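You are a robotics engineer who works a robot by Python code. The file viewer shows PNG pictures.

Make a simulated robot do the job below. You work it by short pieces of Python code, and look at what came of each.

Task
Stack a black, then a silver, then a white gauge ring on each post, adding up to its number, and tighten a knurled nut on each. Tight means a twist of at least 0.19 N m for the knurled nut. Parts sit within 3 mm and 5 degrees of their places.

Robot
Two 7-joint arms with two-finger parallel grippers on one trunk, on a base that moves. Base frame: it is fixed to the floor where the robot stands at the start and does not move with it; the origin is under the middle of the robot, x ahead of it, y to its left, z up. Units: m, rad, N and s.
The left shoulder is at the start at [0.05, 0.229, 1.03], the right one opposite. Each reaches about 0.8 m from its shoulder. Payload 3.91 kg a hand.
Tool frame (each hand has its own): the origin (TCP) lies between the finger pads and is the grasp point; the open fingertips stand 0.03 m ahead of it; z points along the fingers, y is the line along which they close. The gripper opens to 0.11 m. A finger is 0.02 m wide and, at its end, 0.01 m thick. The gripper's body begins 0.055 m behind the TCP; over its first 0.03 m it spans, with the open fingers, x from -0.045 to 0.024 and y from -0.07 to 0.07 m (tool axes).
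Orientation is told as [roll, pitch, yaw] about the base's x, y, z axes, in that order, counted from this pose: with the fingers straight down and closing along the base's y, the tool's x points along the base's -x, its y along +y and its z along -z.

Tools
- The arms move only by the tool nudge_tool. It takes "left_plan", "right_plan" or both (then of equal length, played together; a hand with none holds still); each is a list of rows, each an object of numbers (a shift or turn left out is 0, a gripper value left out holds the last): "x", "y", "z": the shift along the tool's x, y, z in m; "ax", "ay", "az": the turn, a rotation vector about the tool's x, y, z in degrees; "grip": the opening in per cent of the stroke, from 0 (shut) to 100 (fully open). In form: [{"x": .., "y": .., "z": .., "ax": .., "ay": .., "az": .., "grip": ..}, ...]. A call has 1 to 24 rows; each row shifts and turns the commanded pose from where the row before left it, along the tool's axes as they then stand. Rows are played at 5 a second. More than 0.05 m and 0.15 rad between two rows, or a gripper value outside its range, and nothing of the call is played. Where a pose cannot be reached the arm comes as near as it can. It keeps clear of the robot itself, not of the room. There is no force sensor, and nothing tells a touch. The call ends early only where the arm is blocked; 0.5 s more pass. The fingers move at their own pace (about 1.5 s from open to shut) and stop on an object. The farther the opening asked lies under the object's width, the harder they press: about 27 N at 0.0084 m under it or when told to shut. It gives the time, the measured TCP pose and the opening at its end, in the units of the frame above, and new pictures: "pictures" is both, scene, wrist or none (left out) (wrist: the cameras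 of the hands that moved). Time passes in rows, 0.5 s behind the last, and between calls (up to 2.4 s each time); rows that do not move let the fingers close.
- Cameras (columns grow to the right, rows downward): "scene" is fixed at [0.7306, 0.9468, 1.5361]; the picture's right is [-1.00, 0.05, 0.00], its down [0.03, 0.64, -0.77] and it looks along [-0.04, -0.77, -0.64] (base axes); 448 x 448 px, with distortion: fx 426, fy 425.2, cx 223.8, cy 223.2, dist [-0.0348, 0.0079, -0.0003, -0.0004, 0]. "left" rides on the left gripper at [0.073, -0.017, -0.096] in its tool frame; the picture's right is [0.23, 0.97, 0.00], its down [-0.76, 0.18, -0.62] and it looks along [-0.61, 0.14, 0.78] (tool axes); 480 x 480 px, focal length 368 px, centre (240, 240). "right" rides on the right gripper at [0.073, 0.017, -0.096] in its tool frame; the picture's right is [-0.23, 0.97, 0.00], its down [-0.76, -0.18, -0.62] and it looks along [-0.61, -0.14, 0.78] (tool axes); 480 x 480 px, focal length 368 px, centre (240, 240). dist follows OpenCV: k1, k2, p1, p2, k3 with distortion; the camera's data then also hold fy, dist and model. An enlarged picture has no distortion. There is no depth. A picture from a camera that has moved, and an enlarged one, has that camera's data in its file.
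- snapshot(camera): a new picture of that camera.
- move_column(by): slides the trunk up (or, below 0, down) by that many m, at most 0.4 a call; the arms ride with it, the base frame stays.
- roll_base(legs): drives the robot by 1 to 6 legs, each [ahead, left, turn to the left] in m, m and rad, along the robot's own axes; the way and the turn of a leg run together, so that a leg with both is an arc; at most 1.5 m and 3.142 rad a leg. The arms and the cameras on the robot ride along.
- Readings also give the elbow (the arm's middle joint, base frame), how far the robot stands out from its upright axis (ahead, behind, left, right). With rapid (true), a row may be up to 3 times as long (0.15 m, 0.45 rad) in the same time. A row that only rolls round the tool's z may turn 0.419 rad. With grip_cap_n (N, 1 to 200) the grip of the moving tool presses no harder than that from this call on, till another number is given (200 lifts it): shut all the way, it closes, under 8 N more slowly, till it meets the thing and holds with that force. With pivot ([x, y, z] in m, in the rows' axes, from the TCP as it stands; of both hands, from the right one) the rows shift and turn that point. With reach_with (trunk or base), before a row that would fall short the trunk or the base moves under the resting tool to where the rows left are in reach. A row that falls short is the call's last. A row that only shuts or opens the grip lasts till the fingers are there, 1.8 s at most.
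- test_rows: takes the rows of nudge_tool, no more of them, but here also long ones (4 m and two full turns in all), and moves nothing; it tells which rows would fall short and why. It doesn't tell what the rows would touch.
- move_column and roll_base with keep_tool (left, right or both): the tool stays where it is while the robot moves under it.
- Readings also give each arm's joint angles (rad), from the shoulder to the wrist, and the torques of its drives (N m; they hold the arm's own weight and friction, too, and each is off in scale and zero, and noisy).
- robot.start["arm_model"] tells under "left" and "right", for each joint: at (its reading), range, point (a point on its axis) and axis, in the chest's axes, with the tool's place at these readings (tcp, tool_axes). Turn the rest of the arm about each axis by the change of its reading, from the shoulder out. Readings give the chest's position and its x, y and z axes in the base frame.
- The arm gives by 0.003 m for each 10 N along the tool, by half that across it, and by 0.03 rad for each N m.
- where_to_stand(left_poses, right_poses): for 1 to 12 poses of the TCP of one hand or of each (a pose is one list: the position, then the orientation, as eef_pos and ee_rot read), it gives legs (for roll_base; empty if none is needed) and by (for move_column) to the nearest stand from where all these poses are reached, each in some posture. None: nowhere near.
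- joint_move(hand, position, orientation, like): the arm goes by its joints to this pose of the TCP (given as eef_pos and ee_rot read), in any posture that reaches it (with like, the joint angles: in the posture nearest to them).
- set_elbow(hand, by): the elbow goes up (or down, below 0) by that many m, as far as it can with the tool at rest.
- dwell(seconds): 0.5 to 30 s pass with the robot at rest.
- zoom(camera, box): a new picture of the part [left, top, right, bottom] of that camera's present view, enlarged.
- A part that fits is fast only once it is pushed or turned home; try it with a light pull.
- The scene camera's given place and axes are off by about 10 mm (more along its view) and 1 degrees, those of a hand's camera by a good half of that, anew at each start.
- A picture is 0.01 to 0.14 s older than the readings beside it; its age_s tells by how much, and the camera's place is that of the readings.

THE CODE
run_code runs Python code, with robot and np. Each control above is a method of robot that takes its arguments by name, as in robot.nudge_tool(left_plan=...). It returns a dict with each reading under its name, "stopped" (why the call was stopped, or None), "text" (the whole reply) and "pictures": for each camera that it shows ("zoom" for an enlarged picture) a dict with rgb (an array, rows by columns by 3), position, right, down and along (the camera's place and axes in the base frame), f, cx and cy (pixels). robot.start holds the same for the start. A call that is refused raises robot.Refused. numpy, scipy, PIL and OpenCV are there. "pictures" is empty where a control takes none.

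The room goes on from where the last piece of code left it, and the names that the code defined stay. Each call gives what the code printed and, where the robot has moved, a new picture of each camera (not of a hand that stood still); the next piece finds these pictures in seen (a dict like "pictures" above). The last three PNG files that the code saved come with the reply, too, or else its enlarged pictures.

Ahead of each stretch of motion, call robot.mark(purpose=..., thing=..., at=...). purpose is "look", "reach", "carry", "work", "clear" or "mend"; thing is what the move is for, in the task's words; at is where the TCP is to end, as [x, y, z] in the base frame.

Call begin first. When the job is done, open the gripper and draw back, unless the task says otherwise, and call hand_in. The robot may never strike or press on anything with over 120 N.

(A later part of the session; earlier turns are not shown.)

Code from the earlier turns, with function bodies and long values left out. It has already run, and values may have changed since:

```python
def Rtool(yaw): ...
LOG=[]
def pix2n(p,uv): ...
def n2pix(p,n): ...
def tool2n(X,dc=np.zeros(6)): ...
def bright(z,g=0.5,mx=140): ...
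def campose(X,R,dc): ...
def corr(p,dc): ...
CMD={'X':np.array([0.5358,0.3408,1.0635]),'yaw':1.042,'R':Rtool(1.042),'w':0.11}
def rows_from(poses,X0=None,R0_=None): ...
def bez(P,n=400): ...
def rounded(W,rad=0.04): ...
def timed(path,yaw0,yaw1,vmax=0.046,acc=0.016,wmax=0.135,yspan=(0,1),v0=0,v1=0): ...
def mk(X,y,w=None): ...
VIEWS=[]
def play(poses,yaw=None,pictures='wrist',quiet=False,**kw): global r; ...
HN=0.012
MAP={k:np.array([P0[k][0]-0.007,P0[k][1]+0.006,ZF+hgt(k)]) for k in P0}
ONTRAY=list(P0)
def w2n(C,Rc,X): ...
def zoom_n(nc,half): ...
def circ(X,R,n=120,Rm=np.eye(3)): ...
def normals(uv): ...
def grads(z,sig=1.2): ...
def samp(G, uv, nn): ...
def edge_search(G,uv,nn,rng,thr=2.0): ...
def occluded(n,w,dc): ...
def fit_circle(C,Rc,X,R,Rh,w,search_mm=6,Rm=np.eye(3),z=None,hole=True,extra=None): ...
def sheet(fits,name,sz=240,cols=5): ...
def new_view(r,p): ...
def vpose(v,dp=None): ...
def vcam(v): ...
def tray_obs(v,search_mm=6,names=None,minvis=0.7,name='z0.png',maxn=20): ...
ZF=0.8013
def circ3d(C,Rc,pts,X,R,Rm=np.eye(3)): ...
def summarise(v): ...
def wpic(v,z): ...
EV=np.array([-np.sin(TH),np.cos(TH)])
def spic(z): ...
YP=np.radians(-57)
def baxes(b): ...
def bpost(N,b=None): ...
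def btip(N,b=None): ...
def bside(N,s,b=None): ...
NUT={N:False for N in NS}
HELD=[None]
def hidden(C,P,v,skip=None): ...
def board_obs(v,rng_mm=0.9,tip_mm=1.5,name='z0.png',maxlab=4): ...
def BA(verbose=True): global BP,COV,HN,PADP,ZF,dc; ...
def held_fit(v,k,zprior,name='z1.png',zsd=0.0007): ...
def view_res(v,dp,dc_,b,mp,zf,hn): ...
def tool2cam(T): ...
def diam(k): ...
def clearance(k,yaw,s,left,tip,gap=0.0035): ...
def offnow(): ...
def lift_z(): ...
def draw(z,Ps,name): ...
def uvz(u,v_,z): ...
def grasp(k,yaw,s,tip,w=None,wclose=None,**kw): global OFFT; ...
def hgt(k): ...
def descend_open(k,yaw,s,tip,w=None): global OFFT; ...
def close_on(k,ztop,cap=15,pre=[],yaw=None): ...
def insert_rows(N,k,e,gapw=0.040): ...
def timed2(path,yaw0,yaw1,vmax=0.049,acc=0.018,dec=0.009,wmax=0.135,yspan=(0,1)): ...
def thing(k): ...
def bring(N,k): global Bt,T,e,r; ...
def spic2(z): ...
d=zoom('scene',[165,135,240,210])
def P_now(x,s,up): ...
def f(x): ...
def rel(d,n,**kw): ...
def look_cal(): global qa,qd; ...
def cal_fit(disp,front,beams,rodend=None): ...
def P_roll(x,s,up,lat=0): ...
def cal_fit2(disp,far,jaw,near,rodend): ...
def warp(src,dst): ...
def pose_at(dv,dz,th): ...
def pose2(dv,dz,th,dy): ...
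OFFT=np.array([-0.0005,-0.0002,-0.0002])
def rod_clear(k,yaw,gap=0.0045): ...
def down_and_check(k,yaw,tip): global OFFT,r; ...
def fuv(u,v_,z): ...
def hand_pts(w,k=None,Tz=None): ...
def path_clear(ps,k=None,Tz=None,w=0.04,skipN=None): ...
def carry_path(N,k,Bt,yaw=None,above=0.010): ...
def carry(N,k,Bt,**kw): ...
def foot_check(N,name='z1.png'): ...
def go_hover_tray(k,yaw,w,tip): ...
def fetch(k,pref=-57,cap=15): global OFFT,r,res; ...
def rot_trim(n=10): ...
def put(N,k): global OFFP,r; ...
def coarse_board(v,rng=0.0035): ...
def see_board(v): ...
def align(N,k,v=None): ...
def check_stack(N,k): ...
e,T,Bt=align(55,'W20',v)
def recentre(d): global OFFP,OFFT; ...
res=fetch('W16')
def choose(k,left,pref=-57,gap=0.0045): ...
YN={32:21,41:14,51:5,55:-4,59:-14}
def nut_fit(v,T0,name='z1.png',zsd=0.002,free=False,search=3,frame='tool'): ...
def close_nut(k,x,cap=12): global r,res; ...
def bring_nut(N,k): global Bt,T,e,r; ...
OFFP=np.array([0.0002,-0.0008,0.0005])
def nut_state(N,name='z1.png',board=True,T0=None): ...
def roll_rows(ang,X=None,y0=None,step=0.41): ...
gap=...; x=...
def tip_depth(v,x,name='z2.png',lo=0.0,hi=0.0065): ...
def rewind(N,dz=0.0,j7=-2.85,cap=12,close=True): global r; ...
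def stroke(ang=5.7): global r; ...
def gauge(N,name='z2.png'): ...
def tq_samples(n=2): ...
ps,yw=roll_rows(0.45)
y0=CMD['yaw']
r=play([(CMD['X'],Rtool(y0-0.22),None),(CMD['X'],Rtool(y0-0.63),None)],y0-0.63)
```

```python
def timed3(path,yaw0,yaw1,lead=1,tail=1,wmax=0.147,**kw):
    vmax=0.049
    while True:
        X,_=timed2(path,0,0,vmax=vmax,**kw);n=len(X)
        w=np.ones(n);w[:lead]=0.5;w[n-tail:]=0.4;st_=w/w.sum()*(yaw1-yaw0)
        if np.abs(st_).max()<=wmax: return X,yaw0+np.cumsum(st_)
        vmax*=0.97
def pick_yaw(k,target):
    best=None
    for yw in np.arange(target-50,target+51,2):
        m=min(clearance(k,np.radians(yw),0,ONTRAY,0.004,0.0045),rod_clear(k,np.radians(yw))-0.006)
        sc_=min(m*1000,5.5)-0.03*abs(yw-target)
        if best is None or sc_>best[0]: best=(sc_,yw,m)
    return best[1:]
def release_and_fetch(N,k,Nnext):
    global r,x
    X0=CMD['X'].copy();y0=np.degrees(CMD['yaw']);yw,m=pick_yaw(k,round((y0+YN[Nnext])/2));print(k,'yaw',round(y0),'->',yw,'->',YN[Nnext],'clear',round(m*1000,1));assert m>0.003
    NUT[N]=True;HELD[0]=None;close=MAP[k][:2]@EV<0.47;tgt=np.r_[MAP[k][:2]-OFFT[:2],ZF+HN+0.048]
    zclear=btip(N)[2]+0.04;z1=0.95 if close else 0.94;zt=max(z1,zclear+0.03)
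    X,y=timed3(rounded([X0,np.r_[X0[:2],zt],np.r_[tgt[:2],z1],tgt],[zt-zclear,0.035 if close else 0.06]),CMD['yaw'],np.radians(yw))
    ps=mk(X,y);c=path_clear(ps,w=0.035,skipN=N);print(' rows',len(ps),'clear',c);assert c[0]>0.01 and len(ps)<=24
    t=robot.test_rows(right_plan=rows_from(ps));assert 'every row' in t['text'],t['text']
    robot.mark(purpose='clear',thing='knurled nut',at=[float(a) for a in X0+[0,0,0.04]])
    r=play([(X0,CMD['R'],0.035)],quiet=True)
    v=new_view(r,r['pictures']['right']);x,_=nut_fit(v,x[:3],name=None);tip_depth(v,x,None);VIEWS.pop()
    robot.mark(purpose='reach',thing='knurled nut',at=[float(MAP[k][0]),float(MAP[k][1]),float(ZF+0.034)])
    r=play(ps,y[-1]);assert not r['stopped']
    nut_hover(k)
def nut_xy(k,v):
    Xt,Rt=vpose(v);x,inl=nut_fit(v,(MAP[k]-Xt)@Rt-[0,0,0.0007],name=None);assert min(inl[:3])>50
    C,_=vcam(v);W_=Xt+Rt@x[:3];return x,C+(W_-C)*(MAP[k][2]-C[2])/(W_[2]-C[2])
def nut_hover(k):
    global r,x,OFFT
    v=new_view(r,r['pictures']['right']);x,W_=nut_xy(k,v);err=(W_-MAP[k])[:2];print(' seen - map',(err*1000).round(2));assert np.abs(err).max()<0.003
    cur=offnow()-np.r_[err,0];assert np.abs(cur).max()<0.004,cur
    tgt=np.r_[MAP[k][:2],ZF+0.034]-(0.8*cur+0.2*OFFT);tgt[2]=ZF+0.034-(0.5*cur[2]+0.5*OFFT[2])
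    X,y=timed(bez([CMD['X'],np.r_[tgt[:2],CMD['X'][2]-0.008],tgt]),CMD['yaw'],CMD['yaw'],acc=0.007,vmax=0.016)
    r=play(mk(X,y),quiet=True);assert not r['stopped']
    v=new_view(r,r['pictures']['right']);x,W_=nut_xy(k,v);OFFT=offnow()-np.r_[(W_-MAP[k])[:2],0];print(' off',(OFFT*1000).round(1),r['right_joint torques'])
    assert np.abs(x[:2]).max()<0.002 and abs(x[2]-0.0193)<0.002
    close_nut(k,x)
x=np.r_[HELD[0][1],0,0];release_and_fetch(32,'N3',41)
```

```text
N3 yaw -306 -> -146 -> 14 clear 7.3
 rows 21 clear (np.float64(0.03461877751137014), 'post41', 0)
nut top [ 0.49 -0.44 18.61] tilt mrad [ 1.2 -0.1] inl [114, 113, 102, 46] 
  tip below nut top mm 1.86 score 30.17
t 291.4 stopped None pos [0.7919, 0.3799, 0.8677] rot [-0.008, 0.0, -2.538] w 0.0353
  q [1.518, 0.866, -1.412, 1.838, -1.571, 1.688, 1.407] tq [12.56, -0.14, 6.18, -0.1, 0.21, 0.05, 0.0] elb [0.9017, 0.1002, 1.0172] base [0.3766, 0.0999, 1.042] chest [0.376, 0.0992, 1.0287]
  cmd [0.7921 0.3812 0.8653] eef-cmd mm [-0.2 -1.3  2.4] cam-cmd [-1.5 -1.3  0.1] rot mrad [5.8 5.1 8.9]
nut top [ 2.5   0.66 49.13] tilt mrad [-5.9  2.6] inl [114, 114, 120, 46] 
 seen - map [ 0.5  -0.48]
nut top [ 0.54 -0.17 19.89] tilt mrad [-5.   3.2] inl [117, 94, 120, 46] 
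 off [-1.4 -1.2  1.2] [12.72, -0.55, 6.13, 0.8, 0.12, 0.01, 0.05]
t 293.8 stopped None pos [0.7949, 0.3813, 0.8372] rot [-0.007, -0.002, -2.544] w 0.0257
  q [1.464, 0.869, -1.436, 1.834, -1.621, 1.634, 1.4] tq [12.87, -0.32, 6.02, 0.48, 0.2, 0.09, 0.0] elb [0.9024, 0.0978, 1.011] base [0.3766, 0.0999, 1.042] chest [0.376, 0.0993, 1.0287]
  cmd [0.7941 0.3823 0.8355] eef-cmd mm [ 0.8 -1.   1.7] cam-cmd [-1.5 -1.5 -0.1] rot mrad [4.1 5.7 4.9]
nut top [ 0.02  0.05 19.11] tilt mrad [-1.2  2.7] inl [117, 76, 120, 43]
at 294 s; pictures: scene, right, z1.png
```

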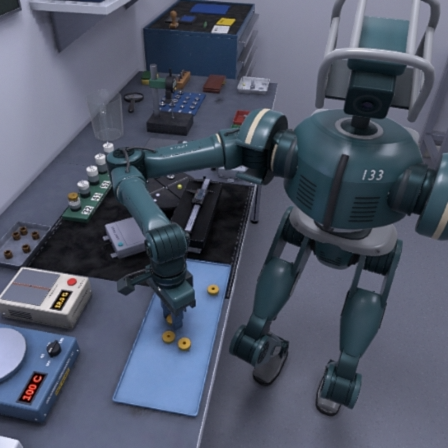

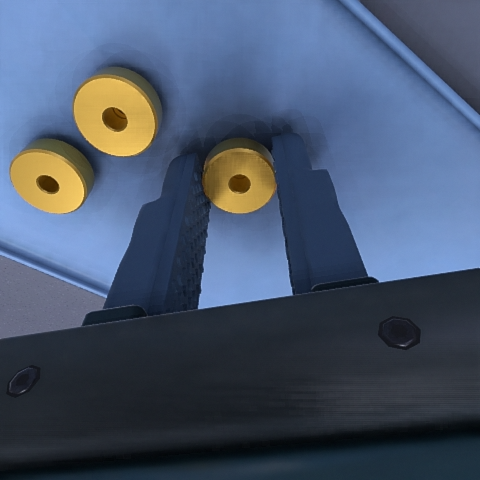

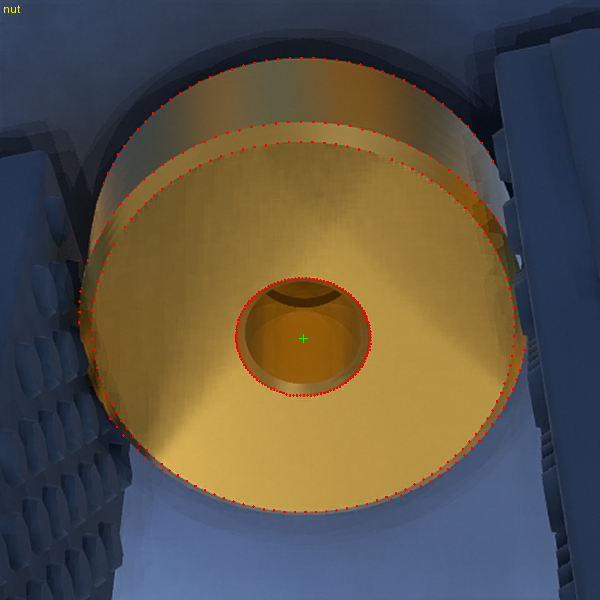

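```python
def carry_path(N,k,Bt,yaw=None,above=0.010):
    yaw=YP if yaw is None else yaw
    tgt=btip(N)+[0,0,above]-Rtool(yaw)@Bt-OFFP;X0=CMD['X'];low=max(Bt[2],0.03);near=X0[:2]@EV<0.47
    z1=0.918+low if near else 0.905+low;zt=max(z1,tgt[2]+0.04)
    W=[X0,np.r_[X0[:2],z1],np.r_[tgt[:2],zt],tgt];rad=[0.04 if near else 0.06,zt-tgt[2]-0.01]
    path=rounded(W,rad);y0=CMD['yaw'];vmax=0.049
    while True:
        X,_=timed2(path,0,0,vmax=vmax,dec=0.008);n=len(X)
        # no turning until the nut is clear of its neighbours, and none in the last row
        w=np.clip((np.maximum.accumulate(X[:,2])-X0[2]-0.018)/0.02,0,1);w[-1]=0.25
        s_=w/w.sum()*(yaw-y0)
        if np.abs(s_).max()<=0.148 or n>=24: break
        vmax*=0.97
    y=y0+np.cumsum(s_);print('  max turn/row',np.abs(s_).max().round(3),'rows',n)
    return mk(X,y),y[-1]
T,Bt,_=res
ps,yw=carry_path(41,'N3',Bt,yaw=np.radians(YN[41]),above=0.009)
print(path_clear(ps,'N3',Bt[2]-hgt('N3'),diam('N3'),skipN=41))
for p in ps: print(p[0].round(4))
t=robot.test_rows(right_plan=rows_from(ps));print(t['text'])
```

```text
max turn/row 0.147 rows 21
(np.float64(0.02370539136330308), 'post32', 20)
[0.7941 0.3823 0.8442]
[0.7941 0.3823 0.8696]
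[0.7961 0.3789 0.905 ]
[0.8076 0.3597 0.9319]
[0.8254 0.3298 0.9396]
[0.8438 0.299  0.9404]
[0.8622 0.2681 0.9413]
[0.8805 0.2373 0.9421]
[0.8989 0.2064 0.9429]
[0.9173 0.1756 0.9438]
[0.9357 0.1447 0.9446]
[0.9541 0.1139 0.9455]
[0.9725 0.083  0.9463]
[0.9909 0.0522 0.9471]
[1.0093 0.0213 0.948 ]
[ 1.0277 -0.0095  0.9488]
[ 1.0449 -0.0384  0.9496]
[ 1.0575 -0.0596  0.9428]
[ 1.0613 -0.0659  0.9258]
[ 1.0614 -0.0661  0.9144]
[ 1.0614 -0.0661  0.9104]
every row is in reach
at 294 s; pictures: scene
```

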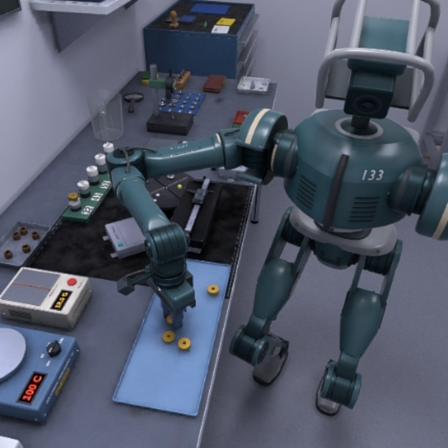

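```python
bring_nut(41,'N3')
print(r['right_joint angles'], r.get('right_elbow'))
```

```text
max turn/row 0.147 rows 21
 rows 21 clear (np.float64(0.02370539136330308), 'post32', 20)
t 298.5 stopped None pos [1.0621, -0.0685, 0.9103] rot [0.002, 0.003, 0.248] w 0.0256
  q [1.264, 1.99, -1.206, 1.475, -1.454, 1.665, -2.836] tq [1.09, 3.72, 5.98, -0.44, 0.16, 0.0, -0.02] elb [0.7964, -0.2075, 1.0683] base [0.3766, 0.0999, 1.042] chest [0.3771, 0.1004, 1.0302]
  cmd [ 1.0614 -0.0661  0.9104] eef-cmd mm [ 0.7 -2.4 -0.1] cam-cmd [ 1.4 -0.  -0.7] rot mrad [-0.3  0.5  2.5]
nut top [ 0.04  0.05 19.19] tilt mrad [0.5 3.1] inl [102, 76, 102, 42] 
bottom - tip [0.4  0.2  8.16] off [ 0.63 -0.6  -0.26] dp [-0.4  0.6  0.1  0.6 -0.2 -1.9] lab [(41, 0), (41, 1), (41, 2), (41, 3), (51, 0), (51, 2), (32, 0), (32, 1), (32, 2), (32, 3)] tips [51] rot [0.3 0.3 0.7]
[1.264, 1.99, -1.206, 1.475, -1.454, 1.665, -2.836] [0.7964, -0.2075, 1.0683]
at 298 s; pictures: scene, right, z1.png, z0.png
```

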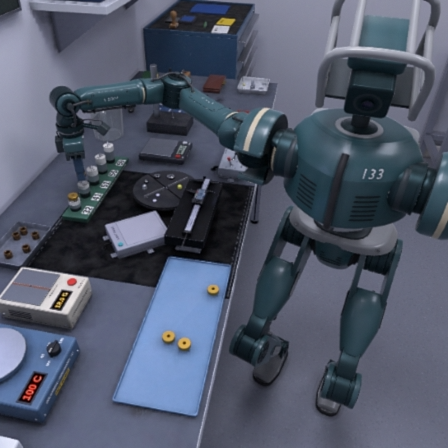

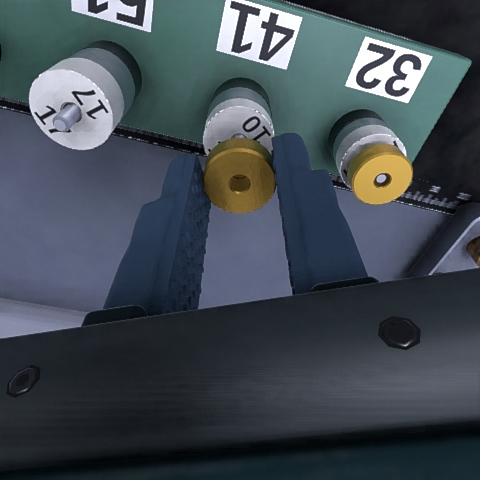

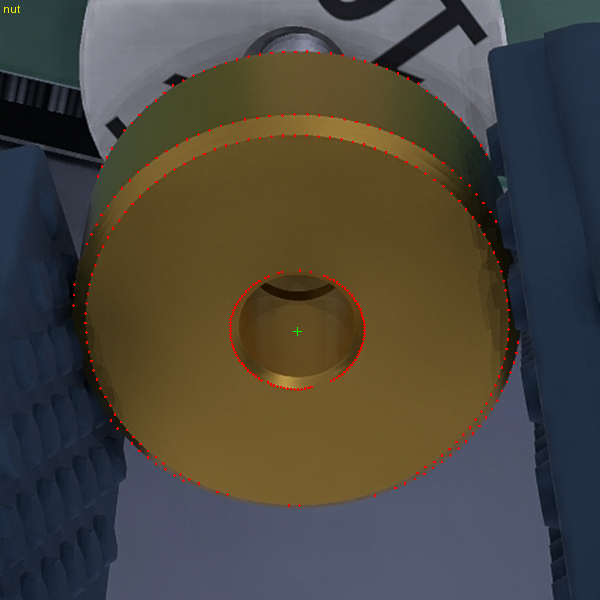

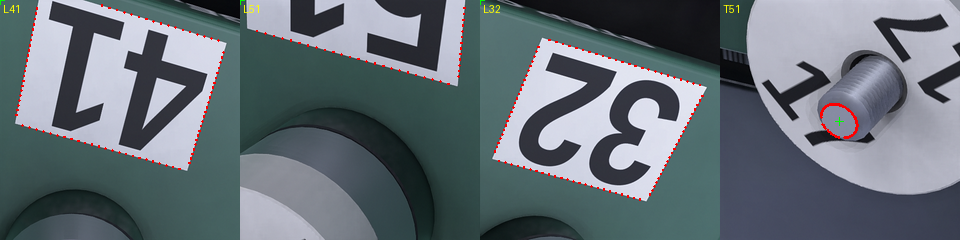

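```python
def set_nut(N,press=0.0098):
    global r,x,gap,d
    X0=CMD['X'].copy();X1=X0+np.r_[-e[:2],-(e[2]-0.003)];X2=X0+np.r_[-e[:2],-(e[2]+press)]
    n=int(np.ceil((X1[2]-X2[2])/0.003))
    X=[X0+(X1-X0)*np.array([0.8,0.8,0.5]),X1]+[X1+(X2-X1)*f for f in np.arange(1,n+1)/n]
    robot.mark(purpose='work',thing='knurled nut',at=[float(a) for a in X2])
    r=play(mk(X,[CMD['yaw']]*len(X)));assert not r['stopped']
    gap,x=nut_state(N);d=tip_depth(VIEWS[-1],x,'z2.png',hi=0.0075)
set_nut(41)
```

```text
t 300.1 stopped None pos [1.0616, -0.0667, 0.894] rot [0.0, 0.003, 0.246] w 0.0256
  q [1.26, 1.995, -1.258, 1.487, -1.447, 1.611, -2.834] tq [-0.12, 2.74, 4.18, -0.32, 0.32, 0.01, 0.01] elb [0.7984, -0.2068, 1.0696] base [0.3766, 0.0999, 1.042] chest [0.3768, 0.1005, 1.0303]
  cmd [ 1.061  -0.0663  0.8924] eef-cmd mm [ 0.6 -0.4  1.6] cam-cmd [1.2 0.7 0.7] rot mrad [ 0.3 -1.   2.4]
nut top [ 0.09  0.06 19.3 ] tilt mrad [1.4 0.5] inl [109, 80, 98, 42] 
  gap to stack mm 2.9 xy [0.   0.07] off [ 0.61 -0.53  1.44] dp [-0.3 -0.7  0.3 -0.   0.1 -0.4] nlab 20 J7 -2.834 tq [-0.12, 2.74, 4.18, -0.32, 0.32, 0.01, 0.01]
  tip below nut top mm 5.9 score 8.42
at 300 s; pictures: scene, right, z1.png, z2.png
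```

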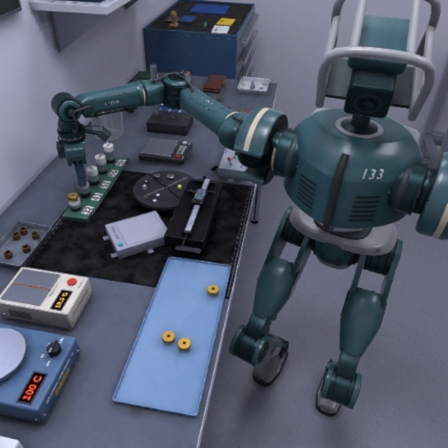

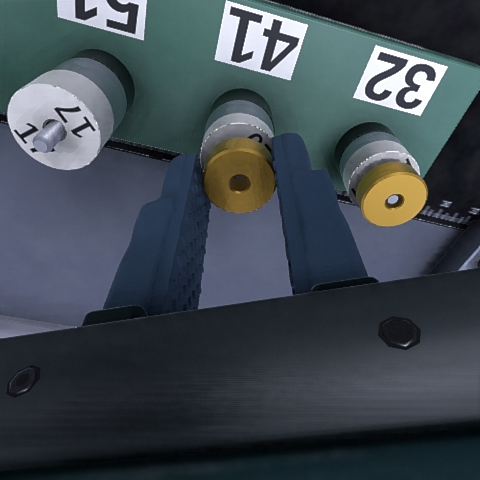

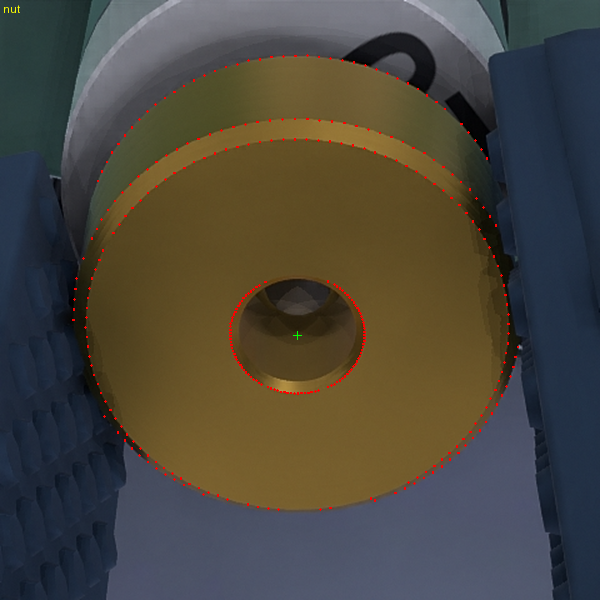

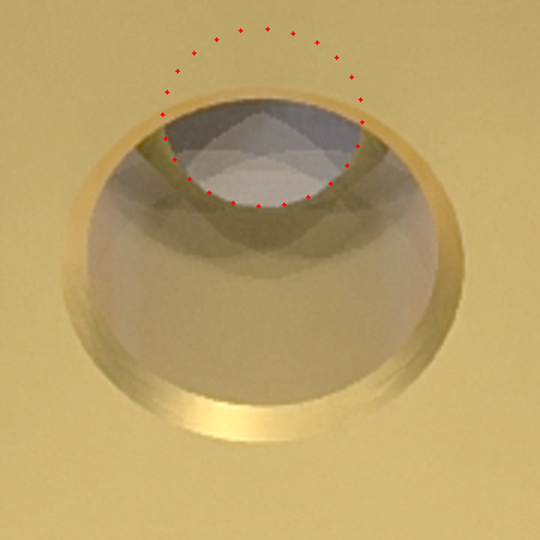

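```python
stroke(5.7);d=gauge(41)
```

```text
t 303.5 stopped None pos [1.0619, -0.0666, 0.8931] rot [0.0, -0.001, 0.832] w 0.0256
  q [0.984, 2.044, -1.157, 1.491, -1.307, 1.475, 2.84] tq [0.12, 6.2, 4.82, -0.76, 0.8, 0.74, 0.06] elb [0.7959, -0.2017, 1.1093] base [0.3766, 0.1, 1.042] chest [0.3771, 0.1006, 1.0307]
  cmd [ 1.061  -0.0663  0.8924] eef-cmd mm [ 0.9 -0.3  0.7] cam-cmd [ 1.4 -1.1  0.6] rot mrad [ 1.  -0.8  2.4]
nut top [ 0.12  0.03 19.09] tilt mrad [-2.2  1.2] inl [110, 82, 91, 43] 
  gap to stack mm 2.03 xy [0.08 0.06] off [ 0.71 -0.44  0.36] dp [-0.4  0.2 -0.3 -0.3  0.3  4.6] nlab 16 J7 2.84 tq [0.12, 6.2, 4.82, -0.76, 0.8, 0.74, 0.06]
  tip below nut top mm 5.02 score 12.86
at 304 s; pictures: scene, right, z2.png
```

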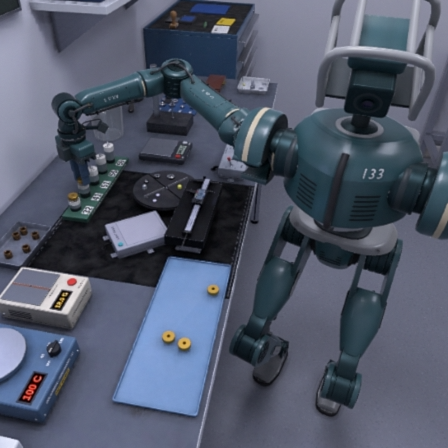

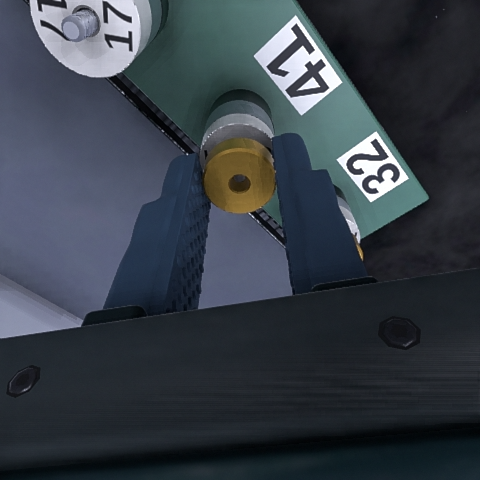

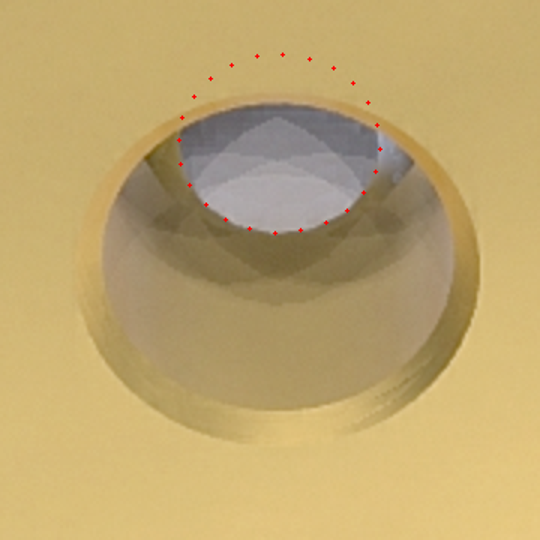

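```python
def run_down(N,n=3):
    global d
    for i in range(n):
        d0=d
        rewind(N,dz=-0.0009);stroke(5.68);d=gauge(N)
        print('   advance mm',round((d0-d)*1000,2))
        assert 0.0006<d0-d<0.0012
run_down(41)
```

```text
t 308.5 stopped None pos [1.0625, -0.0672, 0.8911] rot [0.0, 0.001, 0.242] w 0.0251
  q [1.262, 1.997, -1.26, 1.491, -1.447, 1.609, -2.827] tq [1.17, 3.18, 6.05, -0.41, 0.23, -0.06, -0.03] elb [0.7946, -0.2084, 1.0662] base [0.3766, 0.0999, 1.042] chest [0.3759, 0.1013, 1.0285]
  cmd [ 1.061  -0.0663  0.8915] eef-cmd mm [ 1.5 -0.9 -0.4] cam-cmd [-0.1 -1.1 -1.3] rot mrad [ 1.  -1.   6.4]
t 311.9 stopped None pos [1.0625, -0.0668, 0.8902] rot [0.005, -0.001, 0.845] w 0.025
  q [1.0, 2.039, -1.168, 1.489, -1.309, 1.477, 2.826] tq [1.19, 6.71, 7.06, -2.14, 0.21, -0.05, 0.05] elb [0.7957, -0.2014, 1.1035] base [0.3766, 0.1, 1.042] chest [0.3758, 0.1008, 1.0309]
  cmd [ 1.061  -0.0663  0.8915] eef-cmd mm [ 1.5 -0.5 -1.3] cam-cmd [-0.1 -0.7 -0.7] rot mrad [3.2 2.2 5.5]
nut top [ 0.1   0.08 17.07] tilt mrad [5.4 2.4] inl [109, 77, 100, 42] 
  gap to stack mm 1.39 xy [-0.04  0.13] off [ 0.68 -0.46 -1.4 ] dp [-0.   0.1 -0.4 -0.3  0.2  8.6] nlab 16 J7 2.826 tq [1.19, 6.71, 7.06, -2.14, 0.21, -0.05, 0.05]
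  tip below nut top mm 4.12 score 16.36
   advance mm 0.9
t 316.9 stopped None pos [1.0621, -0.0667, 0.8907] rot [0.002, 0.001, 0.237] w 0.025
  q [1.272, 1.997, -1.276, 1.492, -1.45, 1.602, -2.822] tq [0.76, 3.14, 6.15, -0.41, 0.26, 0.03, 0.01] elb [0.7944, -0.212, 1.0668] base [0.3766, 0.0999, 1.042] chest [0.3756, 0.1009, 1.0313]
  cmd [ 1.061  -0.0663  0.8906] eef-cmd mm [ 1.1 -0.4  0.1] cam-cmd [ 0.  -0.9 -1.1] rot mrad [ 2.3 -2.4  6.3]
t 320.4 stopped None pos [1.0623, -0.0669, 0.8899] rot [0.001, -0.003, 0.837] w 0.025
  q [0.988, 2.044, -1.166, 1.492, -1.304, 1.466, 2.831] tq [1.11, 7.15, 6.96, -1.84, 0.2, -0.04, 0.05] elb [0.7925, -0.2005, 1.1052] base [0.3766, 0.0999, 1.042] chest [0.3758, 0.1009, 1.0307]
  cmd [ 1.061  -0.0663  0.8906] eef-cmd mm [ 1.3 -0.6 -0.7] cam-cmd [ 0.5 -1.5 -1.5] rot mrad [ 4.2 -1.1  4.5]
nut top [-0.02  0.08 17.65] tilt mrad [3.1 4.6] inl [109, 73, 92, 41] 
  gap to stack mm 0.37 xy [-0.01  0.09] off [ 0.59 -0.63 -0.96] dp [-0.3  0.4  0.1 -0.3  0.4  5.2] nlab 16 J7 2.831 tq [1.11, 7.15, 6.96, -1.84, 0.2, -0.04, 0.05]
  tip below nut top mm 3.2 score 21.34
   advance mm 0.92
t 325.2 stopped None pos [1.0623, -0.0659, 0.8901] rot [-0.002, -0.003, 0.241] w 0.0254
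  q [1.271, 1.997, -1.274, 1.494, -1.452, 1.602, -2.826] tq [0.55, 3.22, 6.3, -0.38, 0.11, 0.06, 0.01] elb [0.7953, -0.2111, 1.0677] base [0.3766, 0.0999, 1.042] chest [0.3759, 0.1004, 1.0284]
  cmd [ 1.061  -0.0663  0.8897] eef-cmd mm [1.3 0.4 0.4] cam-cmd [ 0.6 -1.5 -1.6] rot mrad [-0.9 -3.8  8.5]
t 328.6 stopped None pos [1.0622, -0.0678, 0.8887] rot [0.003, -0.001, 0.844] w 0.0253
  q [0.983, 2.044, -1.168, 1.494, -1.304, 1.461, 2.826] tq [1.09, 7.52, 7.11, -1.81, 0.26, 0.0, 0.07] elb [0.7946, -0.2001, 1.1063] base [0.3766, 0.0999, 1.042] chest [0.3749, 0.1013, 1.0299]
  cmd [ 1.061  -0.0663  0.8897] eef-cmd mm [ 1.2 -1.5 -1. ] cam-cmd [ 0.5 -0.2 -2.4] rot mrad [ 4.1 -0.   9.1]
nut top [ 0.22  0.07 17.17] tilt mrad [0.8 3.8] inl [109, 78, 83, 42] 
  gap to stack mm -0.68 xy [0.08 0.05] off [ 0.85 -0.49 -1.62] dp [ 0.   0.4  0.1 -0.3  0.3  7.1] nlab 16 J7 2.826 tq [1.09, 7.52, 7.11, -1.81, 0.26, 0.0, 0.07]
  tip below nut top mm 2.3 score 24.57
   advance mm 0.9
at 329 s; pictures: scene, right, z2.png
```

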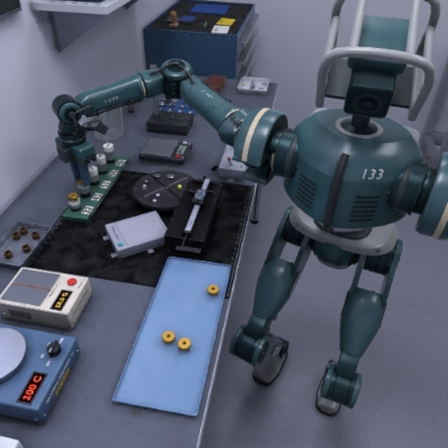

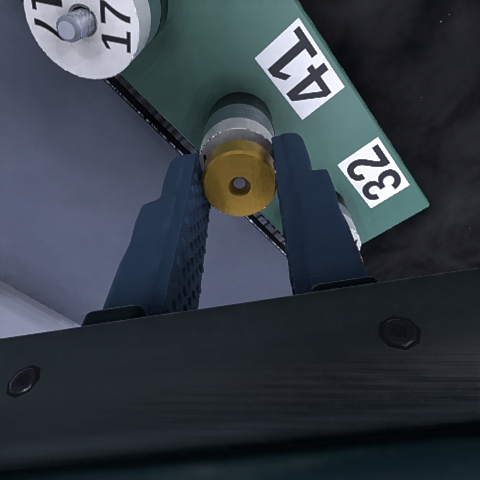

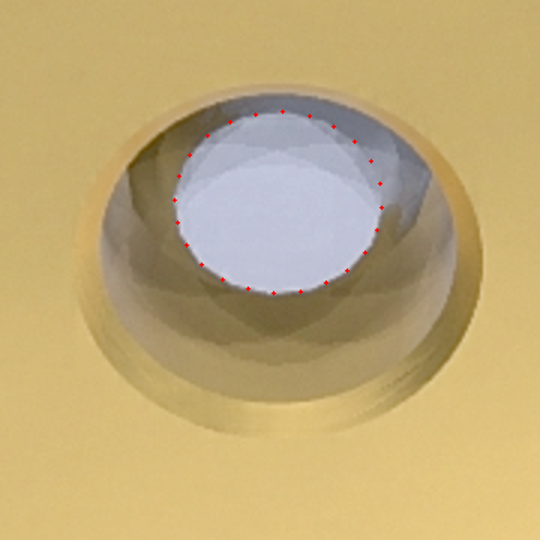

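```python
def tighten(N,dz=0.0):
    global d
    ang=min(5.68,(d-0.00186)*2*np.pi/0.001+1.1);print('last stroke',round(ang,2))
    rewind(N,dz=dz,j7=2.83-ang,cap=200)
    stroke(ang);d=gauge(N)
tighten(41,dz=0.0004)
```

```text
last stroke 3.86
t 332.6 stopped None pos [1.0621, -0.0675, 0.8901] rot [-0.005, 0.002, -1.58] w 0.0246
  q [1.223, 2.0, -1.257, 1.491, -1.426, 1.58, -1.011] tq [0.72, 3.51, 5.88, -0.38, 0.46, 0.42, 0.03] elb [0.7958, -0.207, 1.0753] base [0.3766, 0.0999, 1.042] chest [0.375, 0.1006, 1.0307]
  cmd [ 1.061  -0.0663  0.8901] eef-cmd mm [ 1.1 -1.2 -0. ] cam-cmd [ 0.8 -0.5 -2.1] rot mrad [1.6 2.5 8.2]
t 335.2 stopped None pos [1.0614, -0.0676, 0.8887] rot [-0.002, -0.003, 0.842] w 0.0245
  q [1.005, 2.039, -1.173, 1.496, -1.319, 1.475, 2.836] tq [1.06, 6.66, 6.25, -1.3, 0.87, 0.44, 0.26] elb [0.7942, -0.205, 1.1023] base [0.3766, 0.0999, 1.042] chest [0.3752, 0.1004, 1.0303]
  cmd [ 1.061  -0.0663  0.8901] eef-cmd mm [ 0.4 -1.3 -1.4] cam-cmd [ 0.  -0.8 -1.3] rot mrad [ 0.5 -3.6  9.2]
nut top [ 0.28  0.07 18.61] tilt mrad [0.9 1.6] inl [96, 77, 88, 41] 
  gap to stack mm -0.79 xy [-0.12  0.14] off [ 0.62 -0.32 -0.74] dp [ 0.4  0.7  0.6 -0.3  0.6 16.6] nlab 16 J7 2.836 tq [1.06, 6.66, 6.25, -1.3, 0.87, 0.44, 0.26]
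  tip below nut top mm 1.88 score 25.81
at 335 s; pictures: scene, z2.png
```

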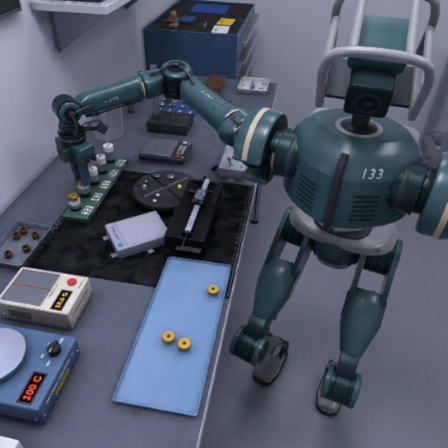

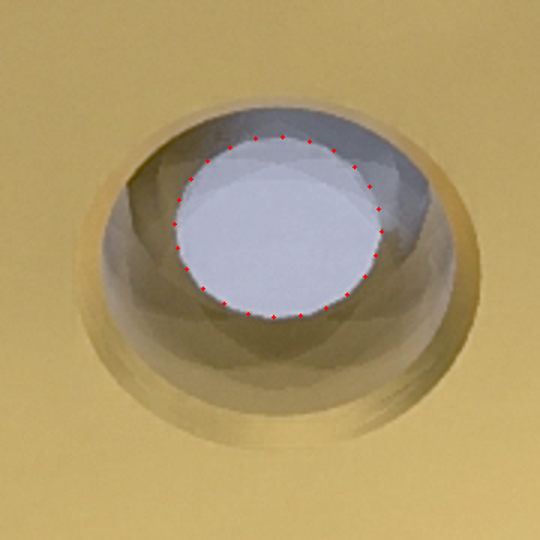

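```python
y0=np.degrees(CMD['yaw']);print(y0)
for k in ONTRAY:
    print(k,pick_yaw(k,round((y0+YN[51])/2)),[(yw,round(1000*min(clearance(k,np.radians(yw),0,ONTRAY,0.004,0.0045),rod_clear(k,np.radians(yw))-0.006),1)) for yw in range(-190,-120,10)])
```

```text
-312.4140558860299
N1 (np.int64(-176), np.float64(0.0062631997868603535)) [(-190, np.float64(12.8)), (-180, np.float64(8.0)), (-170, np.float64(3.8)), (-160, np.float64(0.2)), (-150, np.float64(-2.7)), (-140, np.float64(-4.8)), (-130, np.float64(-6.0))]
N4 (np.int64(-172), np.float64(0.006006660282717997)) [(-190, np.float64(12.0)), (-180, np.float64(8.8)), (-170, np.float64(5.2)), (-160, np.float64(0.8)), (-150, np.float64(-4.0)), (-140, np.float64(-6.9)), (-130, np.float64(-5.9))]
N5 (np.int64(-172), np.float64(0.006006660282717997)) [(-190, np.float64(12.0)), (-180, np.float64(8.8)), (-170, np.float64(5.2)), (-160, np.float64(0.8)), (-150, np.float64(-4.0)), (-140, np.float64(-6.9)), (-130, np.float64(-5.9))]
at 335 s; pictures: none, as the robot has not moved
```

```python
x=np.r_[HELD[0][1],0,0]
release_and_fetch(41,'N5',51)
print(res, r['right_joint angles'], r['right_elbow'])
```

```text
N5 yaw -312 -> -172 -> 5 clear 6.0
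 rows 18 clear (np.float64(0.03062360078706687), 'post32', 0)
nut top [-0.61 -0.94 18.86] tilt mrad [ 3.5 -3.9] inl [111, 106, 90, 46] 
  tip below nut top mm 1.88 score 27.2
t 339.8 stopped None pos [0.7651, 0.442, 0.8666] rot [-0.003, -0.003, -2.989] w 0.0346
  q [1.538, 0.653, -1.442, 1.637, -1.587, 1.679, 1.869] tq [14.2, -1.13, 6.39, 0.2, 0.28, 0.13, 0.04] elb [0.8774, 0.1617, 1.026] base [0.3766, 0.0999, 1.042] chest [0.3759, 0.0997, 1.0295]
  cmd [0.7694 0.4439 0.8652] eef-cmd mm [-4.3 -1.9  1.4] cam-cmd [-5.4 -3.   0.8] rot mrad [ 0.8  4.8 11.5]
nut top [ 3.25 -1.26 48.82] tilt mrad [-2.9  3.9] inl [116, 102, 120, 46] 
 seen - map [-0.76  0.55]
Traceback (most recent call last):
  File "code113", line 2, in <module>
    release_and_fetch(41,'N5',51)
    ~~~~~~~~~~~~~~~~~^^^^^^^^^^^^
  File "code103", line 28, in release_and_fetch
    nut_hover(k)
    ~~~~~~~~~^^^
  File "code103", line 35, in nut_hover
    cur=offnow()-np.r_[err,0];assert np.abs(cur).max()<0.004,cur
                                     ^^^^^^^^^^^^^^^^^^^^^^^
AssertionError: [-0.00408447 -0.00296968  0.00109287]
at 340 s; pictures: scene, right, 902_zoom.png, 903_zoom.png, 905_zoom.png
```

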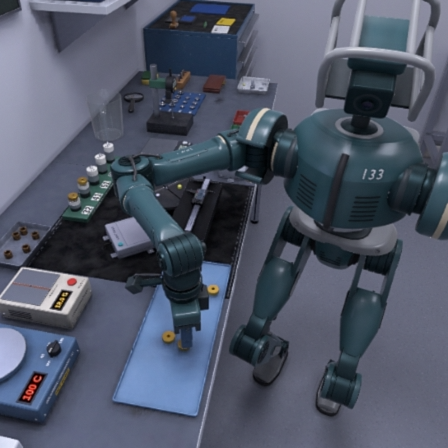

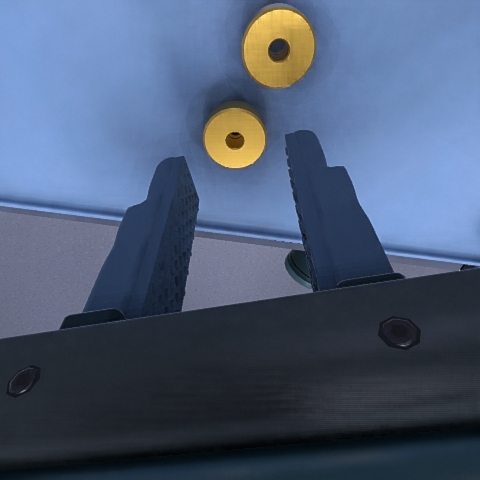

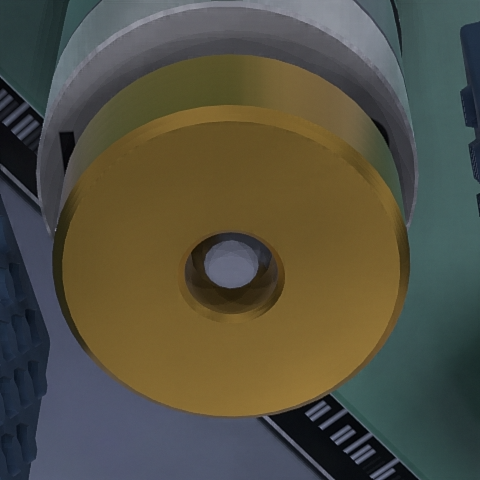

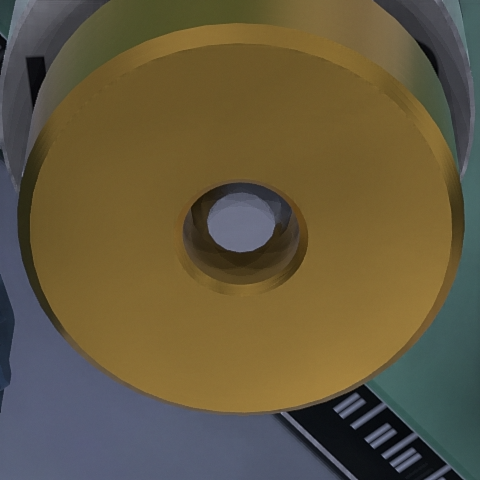

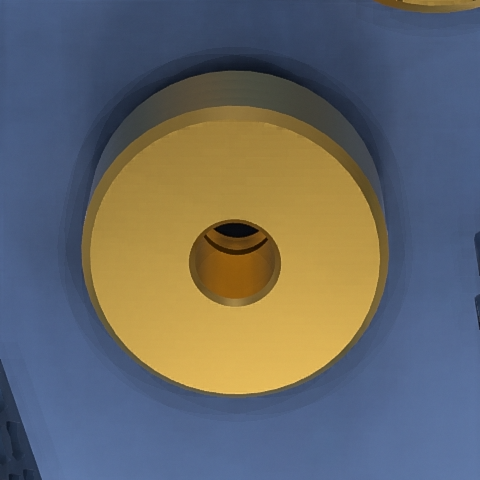

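```python
print(OFFT*1000)
for X_,R_,rr in LOG:
    if X_[1]>0.28 and X_[2]<0.88:
        print(rr['time_s'],X_.round(3),((np.array(rr['right_eef_pos'])-X_)*1000).round(1),rr['right_joint angles'][:4],rr['right_joint torques'][:4],rr['right_elbow'])
```

```text
[-1.40942754 -1.18392488  1.20792218]
22.6 [0.856 0.522 0.835] [ 2.  -2.4  2.2] [1.52, 0.436, -1.468, 0.99] [17.3, -1.19, 4.95, 0.54] [0.8407, 0.2232, 1.0153]
24.0 [0.83  0.532 0.868] [ 0.3 -0.4  0.4] [1.574, 0.389, -1.452, 1.0] [17.04, -1.05, 5.07, 0.39] [0.8324, 0.2324, 1.0303]
25.3 [0.829 0.531 0.835] [ 1.7 -1.3  0.4] [1.518, 0.396, -1.466, 1.014] [17.21, -0.29, 4.91, 0.97] [0.8328, 0.2293, 1.0093]
26.3 [0.829 0.531 0.835] [ 1.7 -1.4  0.4] [1.518, 0.396, -1.466, 1.014] [17.41, -0.76, 5.04, 0.59] [0.8342, 0.2297, 1.0135]
36.6 [0.849 0.477 0.865] [-0.2 -0.   0.9] [1.55, 0.599, -1.443, 1.271] [15.73, -1.17, 5.67, 0.21] [0.8724, 0.1785, 1.0249]
37.9 [0.85  0.477 0.835] [ 1.5 -1.3  1. ] [1.501, 0.6, -1.459, 1.269] [15.78, -0.42, 5.73, 0.83] [0.8702, 0.1778, 1.0118]
38.8 [0.85  0.477 0.835] [ 1.5 -1.3  0.9] [1.501, 0.6, -1.459, 1.271] [15.97, -0.21, 5.81, 0.79] [0.8702, 0.1778, 1.0118]
89.2 [0.78  0.538 0.868] [ 0.7  0.3 -1.2] [1.557, 0.346, -1.449, 1.096] [17.21, -0.4, 5.3, 0.86] [0.825, 0.2416, 1.031]
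90.7 [0.781 0.539 0.837] [ 1.1  0.5 -1.3] [1.506, 0.346, -1.468, 1.091] [17.39, -0.55, 5.44, 1.17] [0.8219, 0.243, 1.0159]
91.7 [0.781 0.539 0.837] [ 0.7  0.2 -0.9] [1.508, 0.347, -1.468, 1.093] [17.19, -0.83, 5.29, 0.54] [0.8219, 0.243, 1.0159]
102.3 [0.837 0.426 0.865] [-0.5 -0.   0.6] [1.463, 0.756, -1.353, 1.548] [14.01, 0.09, 5.98, 0.62] [0.8908, 0.1345, 1.012]
103.4 [0.838 0.426 0.837] [ 1.  -0.6 -0.7] [1.414, 0.759, -1.372, 1.545] [14.34, 0.17, 6.16, 0.77] [0.8895, 0.131, 1.0015]
104.4 [0.838 0.426 0.837] [-0.1  0.3 -1.3] [1.414, 0.759, -1.372, 1.546] [14.36, 0.11, 6.19, 0.61] [0.8895, 0.131, 1.0015]
115.0 [0.801 0.474 0.868] [-0.3  1.   2.1] [1.553, 0.583, -1.461, 1.408] [15.48, -0.35, 6.0, 0.62] [0.8686, 0.1832, 1.0314]
116.4 [0.802 0.474 0.836] [-1.2 -0.1  0.6] [1.501, 0.59, -1.482, 1.417] [15.39, -0.1, 6.0, 0.78] [0.8688, 0.1814, 1.0189]
117.4 [0.802 0.474 0.836] [-0.6  0.1  1.8] [1.501, 0.59, -1.482, 1.419] [15.78, -0.83, 6.02, 0.27] [0.8688, 0.1814, 1.0189]
129.4 [0.814 0.323 0.84 ] [-1.3  0.5  1.6] [1.318, 1.052, -1.264, 1.993] [10.58, 0.67, 5.66, 0.76] [0.9055, 0.0389, 0.993]
130.5 [0.814 0.323 0.84 ] [-1.6  0.5  1.4] [1.319, 1.051, -1.265, 1.997] [11.08, 0.53, 5.82, 0.62] [0.9055, 0.0389, 0.993]
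141.4 [0.757 0.494 0.868] [0.  1.3 0.6] [1.578, 0.48, -1.492, 1.4] [15.48, -0.32, 5.98, 0.41] [0.8513, 0.2148, 1.0352]
142.6 [0.757 0.494 0.835] [-1.2  1.2  0.7] [1.524, 0.482, -1.515, 1.403] [15.67, -0.66, 5.97, 0.56] [0.8497, 0.2111, 1.0188]
143.8 [0.757 0.494 0.835] [-1.2  1.2  0.6] [1.524, 0.483, -1.515, 1.403] [15.9, -0.67, 6.04, 0.47] [0.8497, 0.2111, 1.0188]
154.4 [0.828 0.375 0.871] [0.1 1.  0.1] [1.45, 0.904, -1.332, 1.775] [12.52, 0.19, 6.12, 0.78] [0.9028, 0.0884, 1.0164]
155.8 [0.827 0.374 0.836] [-0.4  0.9  0.7] [1.388, 0.911, -1.358, 1.778] [12.37, -0.18, 5.95, 0.52] [0.9037, 0.0825, 1.0006]
157.0 [0.827 0.374 0.836] [-0.4  0.9  0.5] [1.388, 0.911, -1.358, 1.778] [12.89, 0.1, 6.15, 0.69] [0.9037, 0.0825, 1.0006]
182.9 [0.754 0.403 0.84 ] [-1.9  0.7  0.3] [1.471, 0.749, -1.464, 1.822] [13.18, -0.64, 6.08, 0.76] [0.8877, 0.1331, 1.0136]
184.0 [0.754 0.403 0.84 ] [-1.8  0.9 -1. ] [1.473, 0.749, -1.464, 1.822] [13.38, -0.51, 6.13, 0.47] [0.8877, 0.1331, 1.0136]
195.8 [0.757 0.297 0.837] [-2.6  2.2  0.2] [1.321, 1.056, -1.306, 2.203] [9.75, 0.9, 5.48, 0.82] [0.9075, 0.0371, 0.9952]
196.7 [0.757 0.297 0.837] [-2.5  2.2  0.1] [1.321, 1.056, -1.306, 2.203] [10.2, 0.43, 5.27, 0.52] [0.9075, 0.0371, 0.9952]
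209.6 [0.733 0.352 0.847] [ 0.5 -0.9  1.7] [1.456, 0.859, -1.396, 2.053] [11.47, 0.07, 5.59, 0.28] [0.8981, 0.1033, 1.007]
210.5 [0.733 0.352 0.847] [ 0.6 -0.9  1.6] [1.456, 0.857, -1.396, 2.051] [11.71, 0.04, 5.81, 0.48] [0.9019, 0.1003, 1.0059]
234.8 [0.776 0.346 0.865] [-0.8  0.1  3. ] [1.47, 0.941, -1.361, 1.99] [11.67, 0.12, 5.87, 0.4] [0.9046, 0.0788, 1.0152]
236.2 [0.776 0.346 0.835] [0.9 0.1 2.5] [1.412, 0.948, -1.391, 1.997] [11.44, -0.44, 5.73, 0.84] [0.9063, 0.0736, 1.0048]
237.7 [0.776 0.345 0.835] [-0.  -1.   2.4] [1.412, 0.949, -1.391, 1.998] [11.77, -0.42, 5.87, 0.27] [0.9052, 0.0727, 1.0034]
291.4 [0.792 0.381 0.865] [-0.2 -1.3  2.4] [1.518, 0.866, -1.412, 1.838] [12.56, -0.14, 6.18, -0.1] [0.9017, 0.1002, 1.0172]
292.7 [0.794 0.382 0.836] [-1.8 -0.9  1.8] [1.464, 0.869, -1.436, 1.836] [12.72, -0.55, 6.13, 0.8] [0.9016, 0.0999, 1.0079]
293.8 [0.794 0.382 0.836] [ 0.8 -1.   1.7] [1.464, 0.869, -1.436, 1.834] [12.87, -0.32, 6.02, 0.48] [0.9024, 0.0978, 1.011]
339.8 [0.769 0.444 0.865] [-4.3 -1.9  1.4] [1.538, 0.653, -1.442, 1.637] [14.2, -1.13, 6.39, 0.2] [0.8774, 0.1617, 1.026]
at 340 s; pictures: none, as the robot has not moved
```

```python
def nut_hover(k):
    global r,x,OFFT
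    v=new_view(r,r['pictures']['right']);x,W_=nut_xy(k,v);err=(W_-MAP[k])[:2];print(' seen - map',(err*1000).round(2));assert np.abs(err).max()<0.003
    cur=offnow()-np.r_[err,0];print(' cur',(cur*1000).round(1));assert np.abs(cur).max()<0.008,cur
    tgt=np.r_[MAP[k][:2],ZF+0.034]-cur;tgt[2]=ZF+0.034-(0.5*cur[2]+0.5*OFFT[2])
    X,y=timed(bez([CMD['X'],np.r_[tgt[:2],CMD['X'][2]-0.008],tgt]),CMD['yaw'],CMD['yaw'],acc=0.007,vmax=0.016)
    r=play(mk(X,y),quiet=True);assert not r['stopped']
    v=new_view(r,r['pictures']['right']);x,W_=nut_xy(k,v);OFFT=offnow()-np.r_[(W_-MAP[k])[:2],0];print(' off',(OFFT*1000).round(1),r['right_joint torques'])
    assert np.abs(x[:2]).max()<0.002 and abs(x[2]-0.0193)<0.002
    close_nut(k,x)
nut_hover('N5')
print(res, r['right_joint angles'], r['right_elbow'])
```

```text
nut top [ 3.25 -1.26 48.82] tilt mrad [-2.8  3.9] inl [115, 103, 120, 46] 
 seen - map [-0.76  0.55]
 cur [-4.1 -3.   1.1]
nut top [ 0.58 -0.41 19.44] tilt mrad [-1.9  4.7] inl [117, 86, 120, 46] 
 off [-4.2 -3.5  1.2] [14.63, -0.86, 6.34, 0.22, 0.22, 0.09, -0.04]
t 342.4 stopped None pos [0.7679, 0.4435, 0.8383] rot [-0.003, -0.003, -2.991] w 0.0254
  q [1.489, 0.653, -1.464, 1.628, -1.63, 1.628, 1.861] tq [14.55, -0.72, 6.27, 0.44, 0.18, 0.05, 0.0] elb [0.878, 0.165, 1.0092] base [0.3766, 0.0999, 1.042] chest [0.376, 0.0996, 1.0295]
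  cmd [0.7725 0.4457 0.8361] eef-cmd mm [-4.6 -2.2  2.2] cam-cmd [-5.2 -2.6  0.2] rot mrad [2.7 5.7 9.5]
nut top [ 0.57  0.08 19.4 ] tilt mrad [3.1 5.3] inl [119, 65, 120, 42] 
(array([0.0005712 , 0.00007622, 0.0194035 ]), array([0.00064495, 0.00003273, 0.03343654]), None) [1.489, 0.653, -1.464, 1.628, -1.63, 1.628, 1.861] [0.878, 0.165, 1.0092]
at 342 s; pictures: scene, right, z1.png
```

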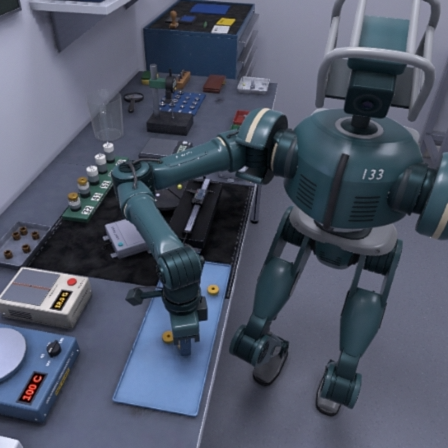

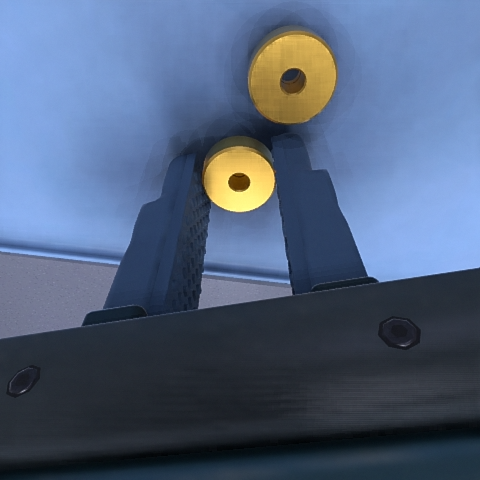

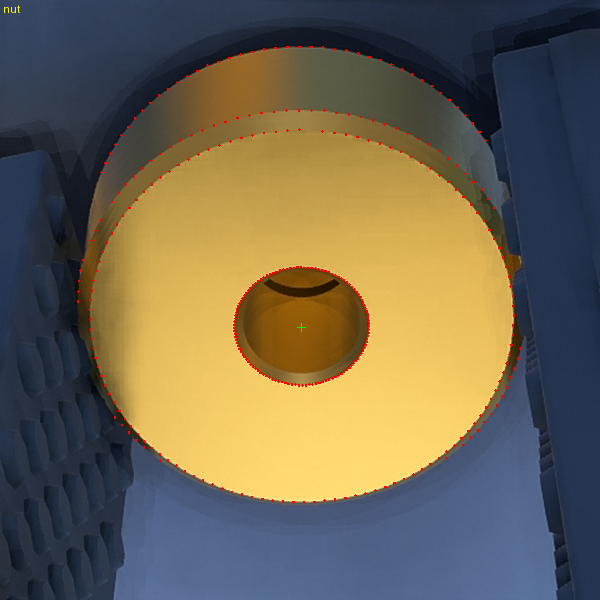

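```python
T,Bt,_=res
ps,yw=carry_path(51,'N5',Bt,yaw=np.radians(YN[51]),above=0.009)
t=robot.test_rows(right_plan=rows_from(ps));print(t['text'])
assert 'every row' in t['text']
bring_nut(51,'N5')
```

```text
max turn/row 0.147 rows 23
every row is in reach
  max turn/row 0.147 rows 23
 rows 23 clear (np.float64(0.024095851665643257), 'post41', 22)
t 347.4 stopped None pos [1.0505, -0.1306, 0.9203] rot [-0.001, 0.002, 0.1] w 0.0253
  q [1.251, 2.115, -1.237, 1.443, -1.415, 1.649, -2.841] tq [-0.39, 3.92, 6.06, -1.06, 0.28, 0.06, 0.02] elb [0.7666, -0.2284, 1.0828] base [0.3766, 0.0999, 1.042] chest [0.3753, 0.1013, 1.0316]
  cmd [ 1.048  -0.1286  0.9206] eef-cmd mm [ 2.5 -2.  -0.3] cam-cmd [ 3.  -2.5 -2.4] rot mrad [-1.  -1.  12.8]
nut top [ 0.64  0.08 19.45] tilt mrad [4.3 7.7] inl [93, 81, 103, 40] 
bottom - tip [ 1.6  -0.34  7.02] off [ 1.9  -1.1  -1.42] dp [-0.9  1.2 -0.1  0.2  0.  -1.9] lab [(51, 0), (51, 2), (51, 3), (55, 0), (55, 2), (55, 3), (41, 0), (41, 1), (41, 2), (41, 3), (59, 2)] tips [55] rot [-0.8 -0.9 10.9]
at 347 s; pictures: scene, right, z1.png, z0.png
```

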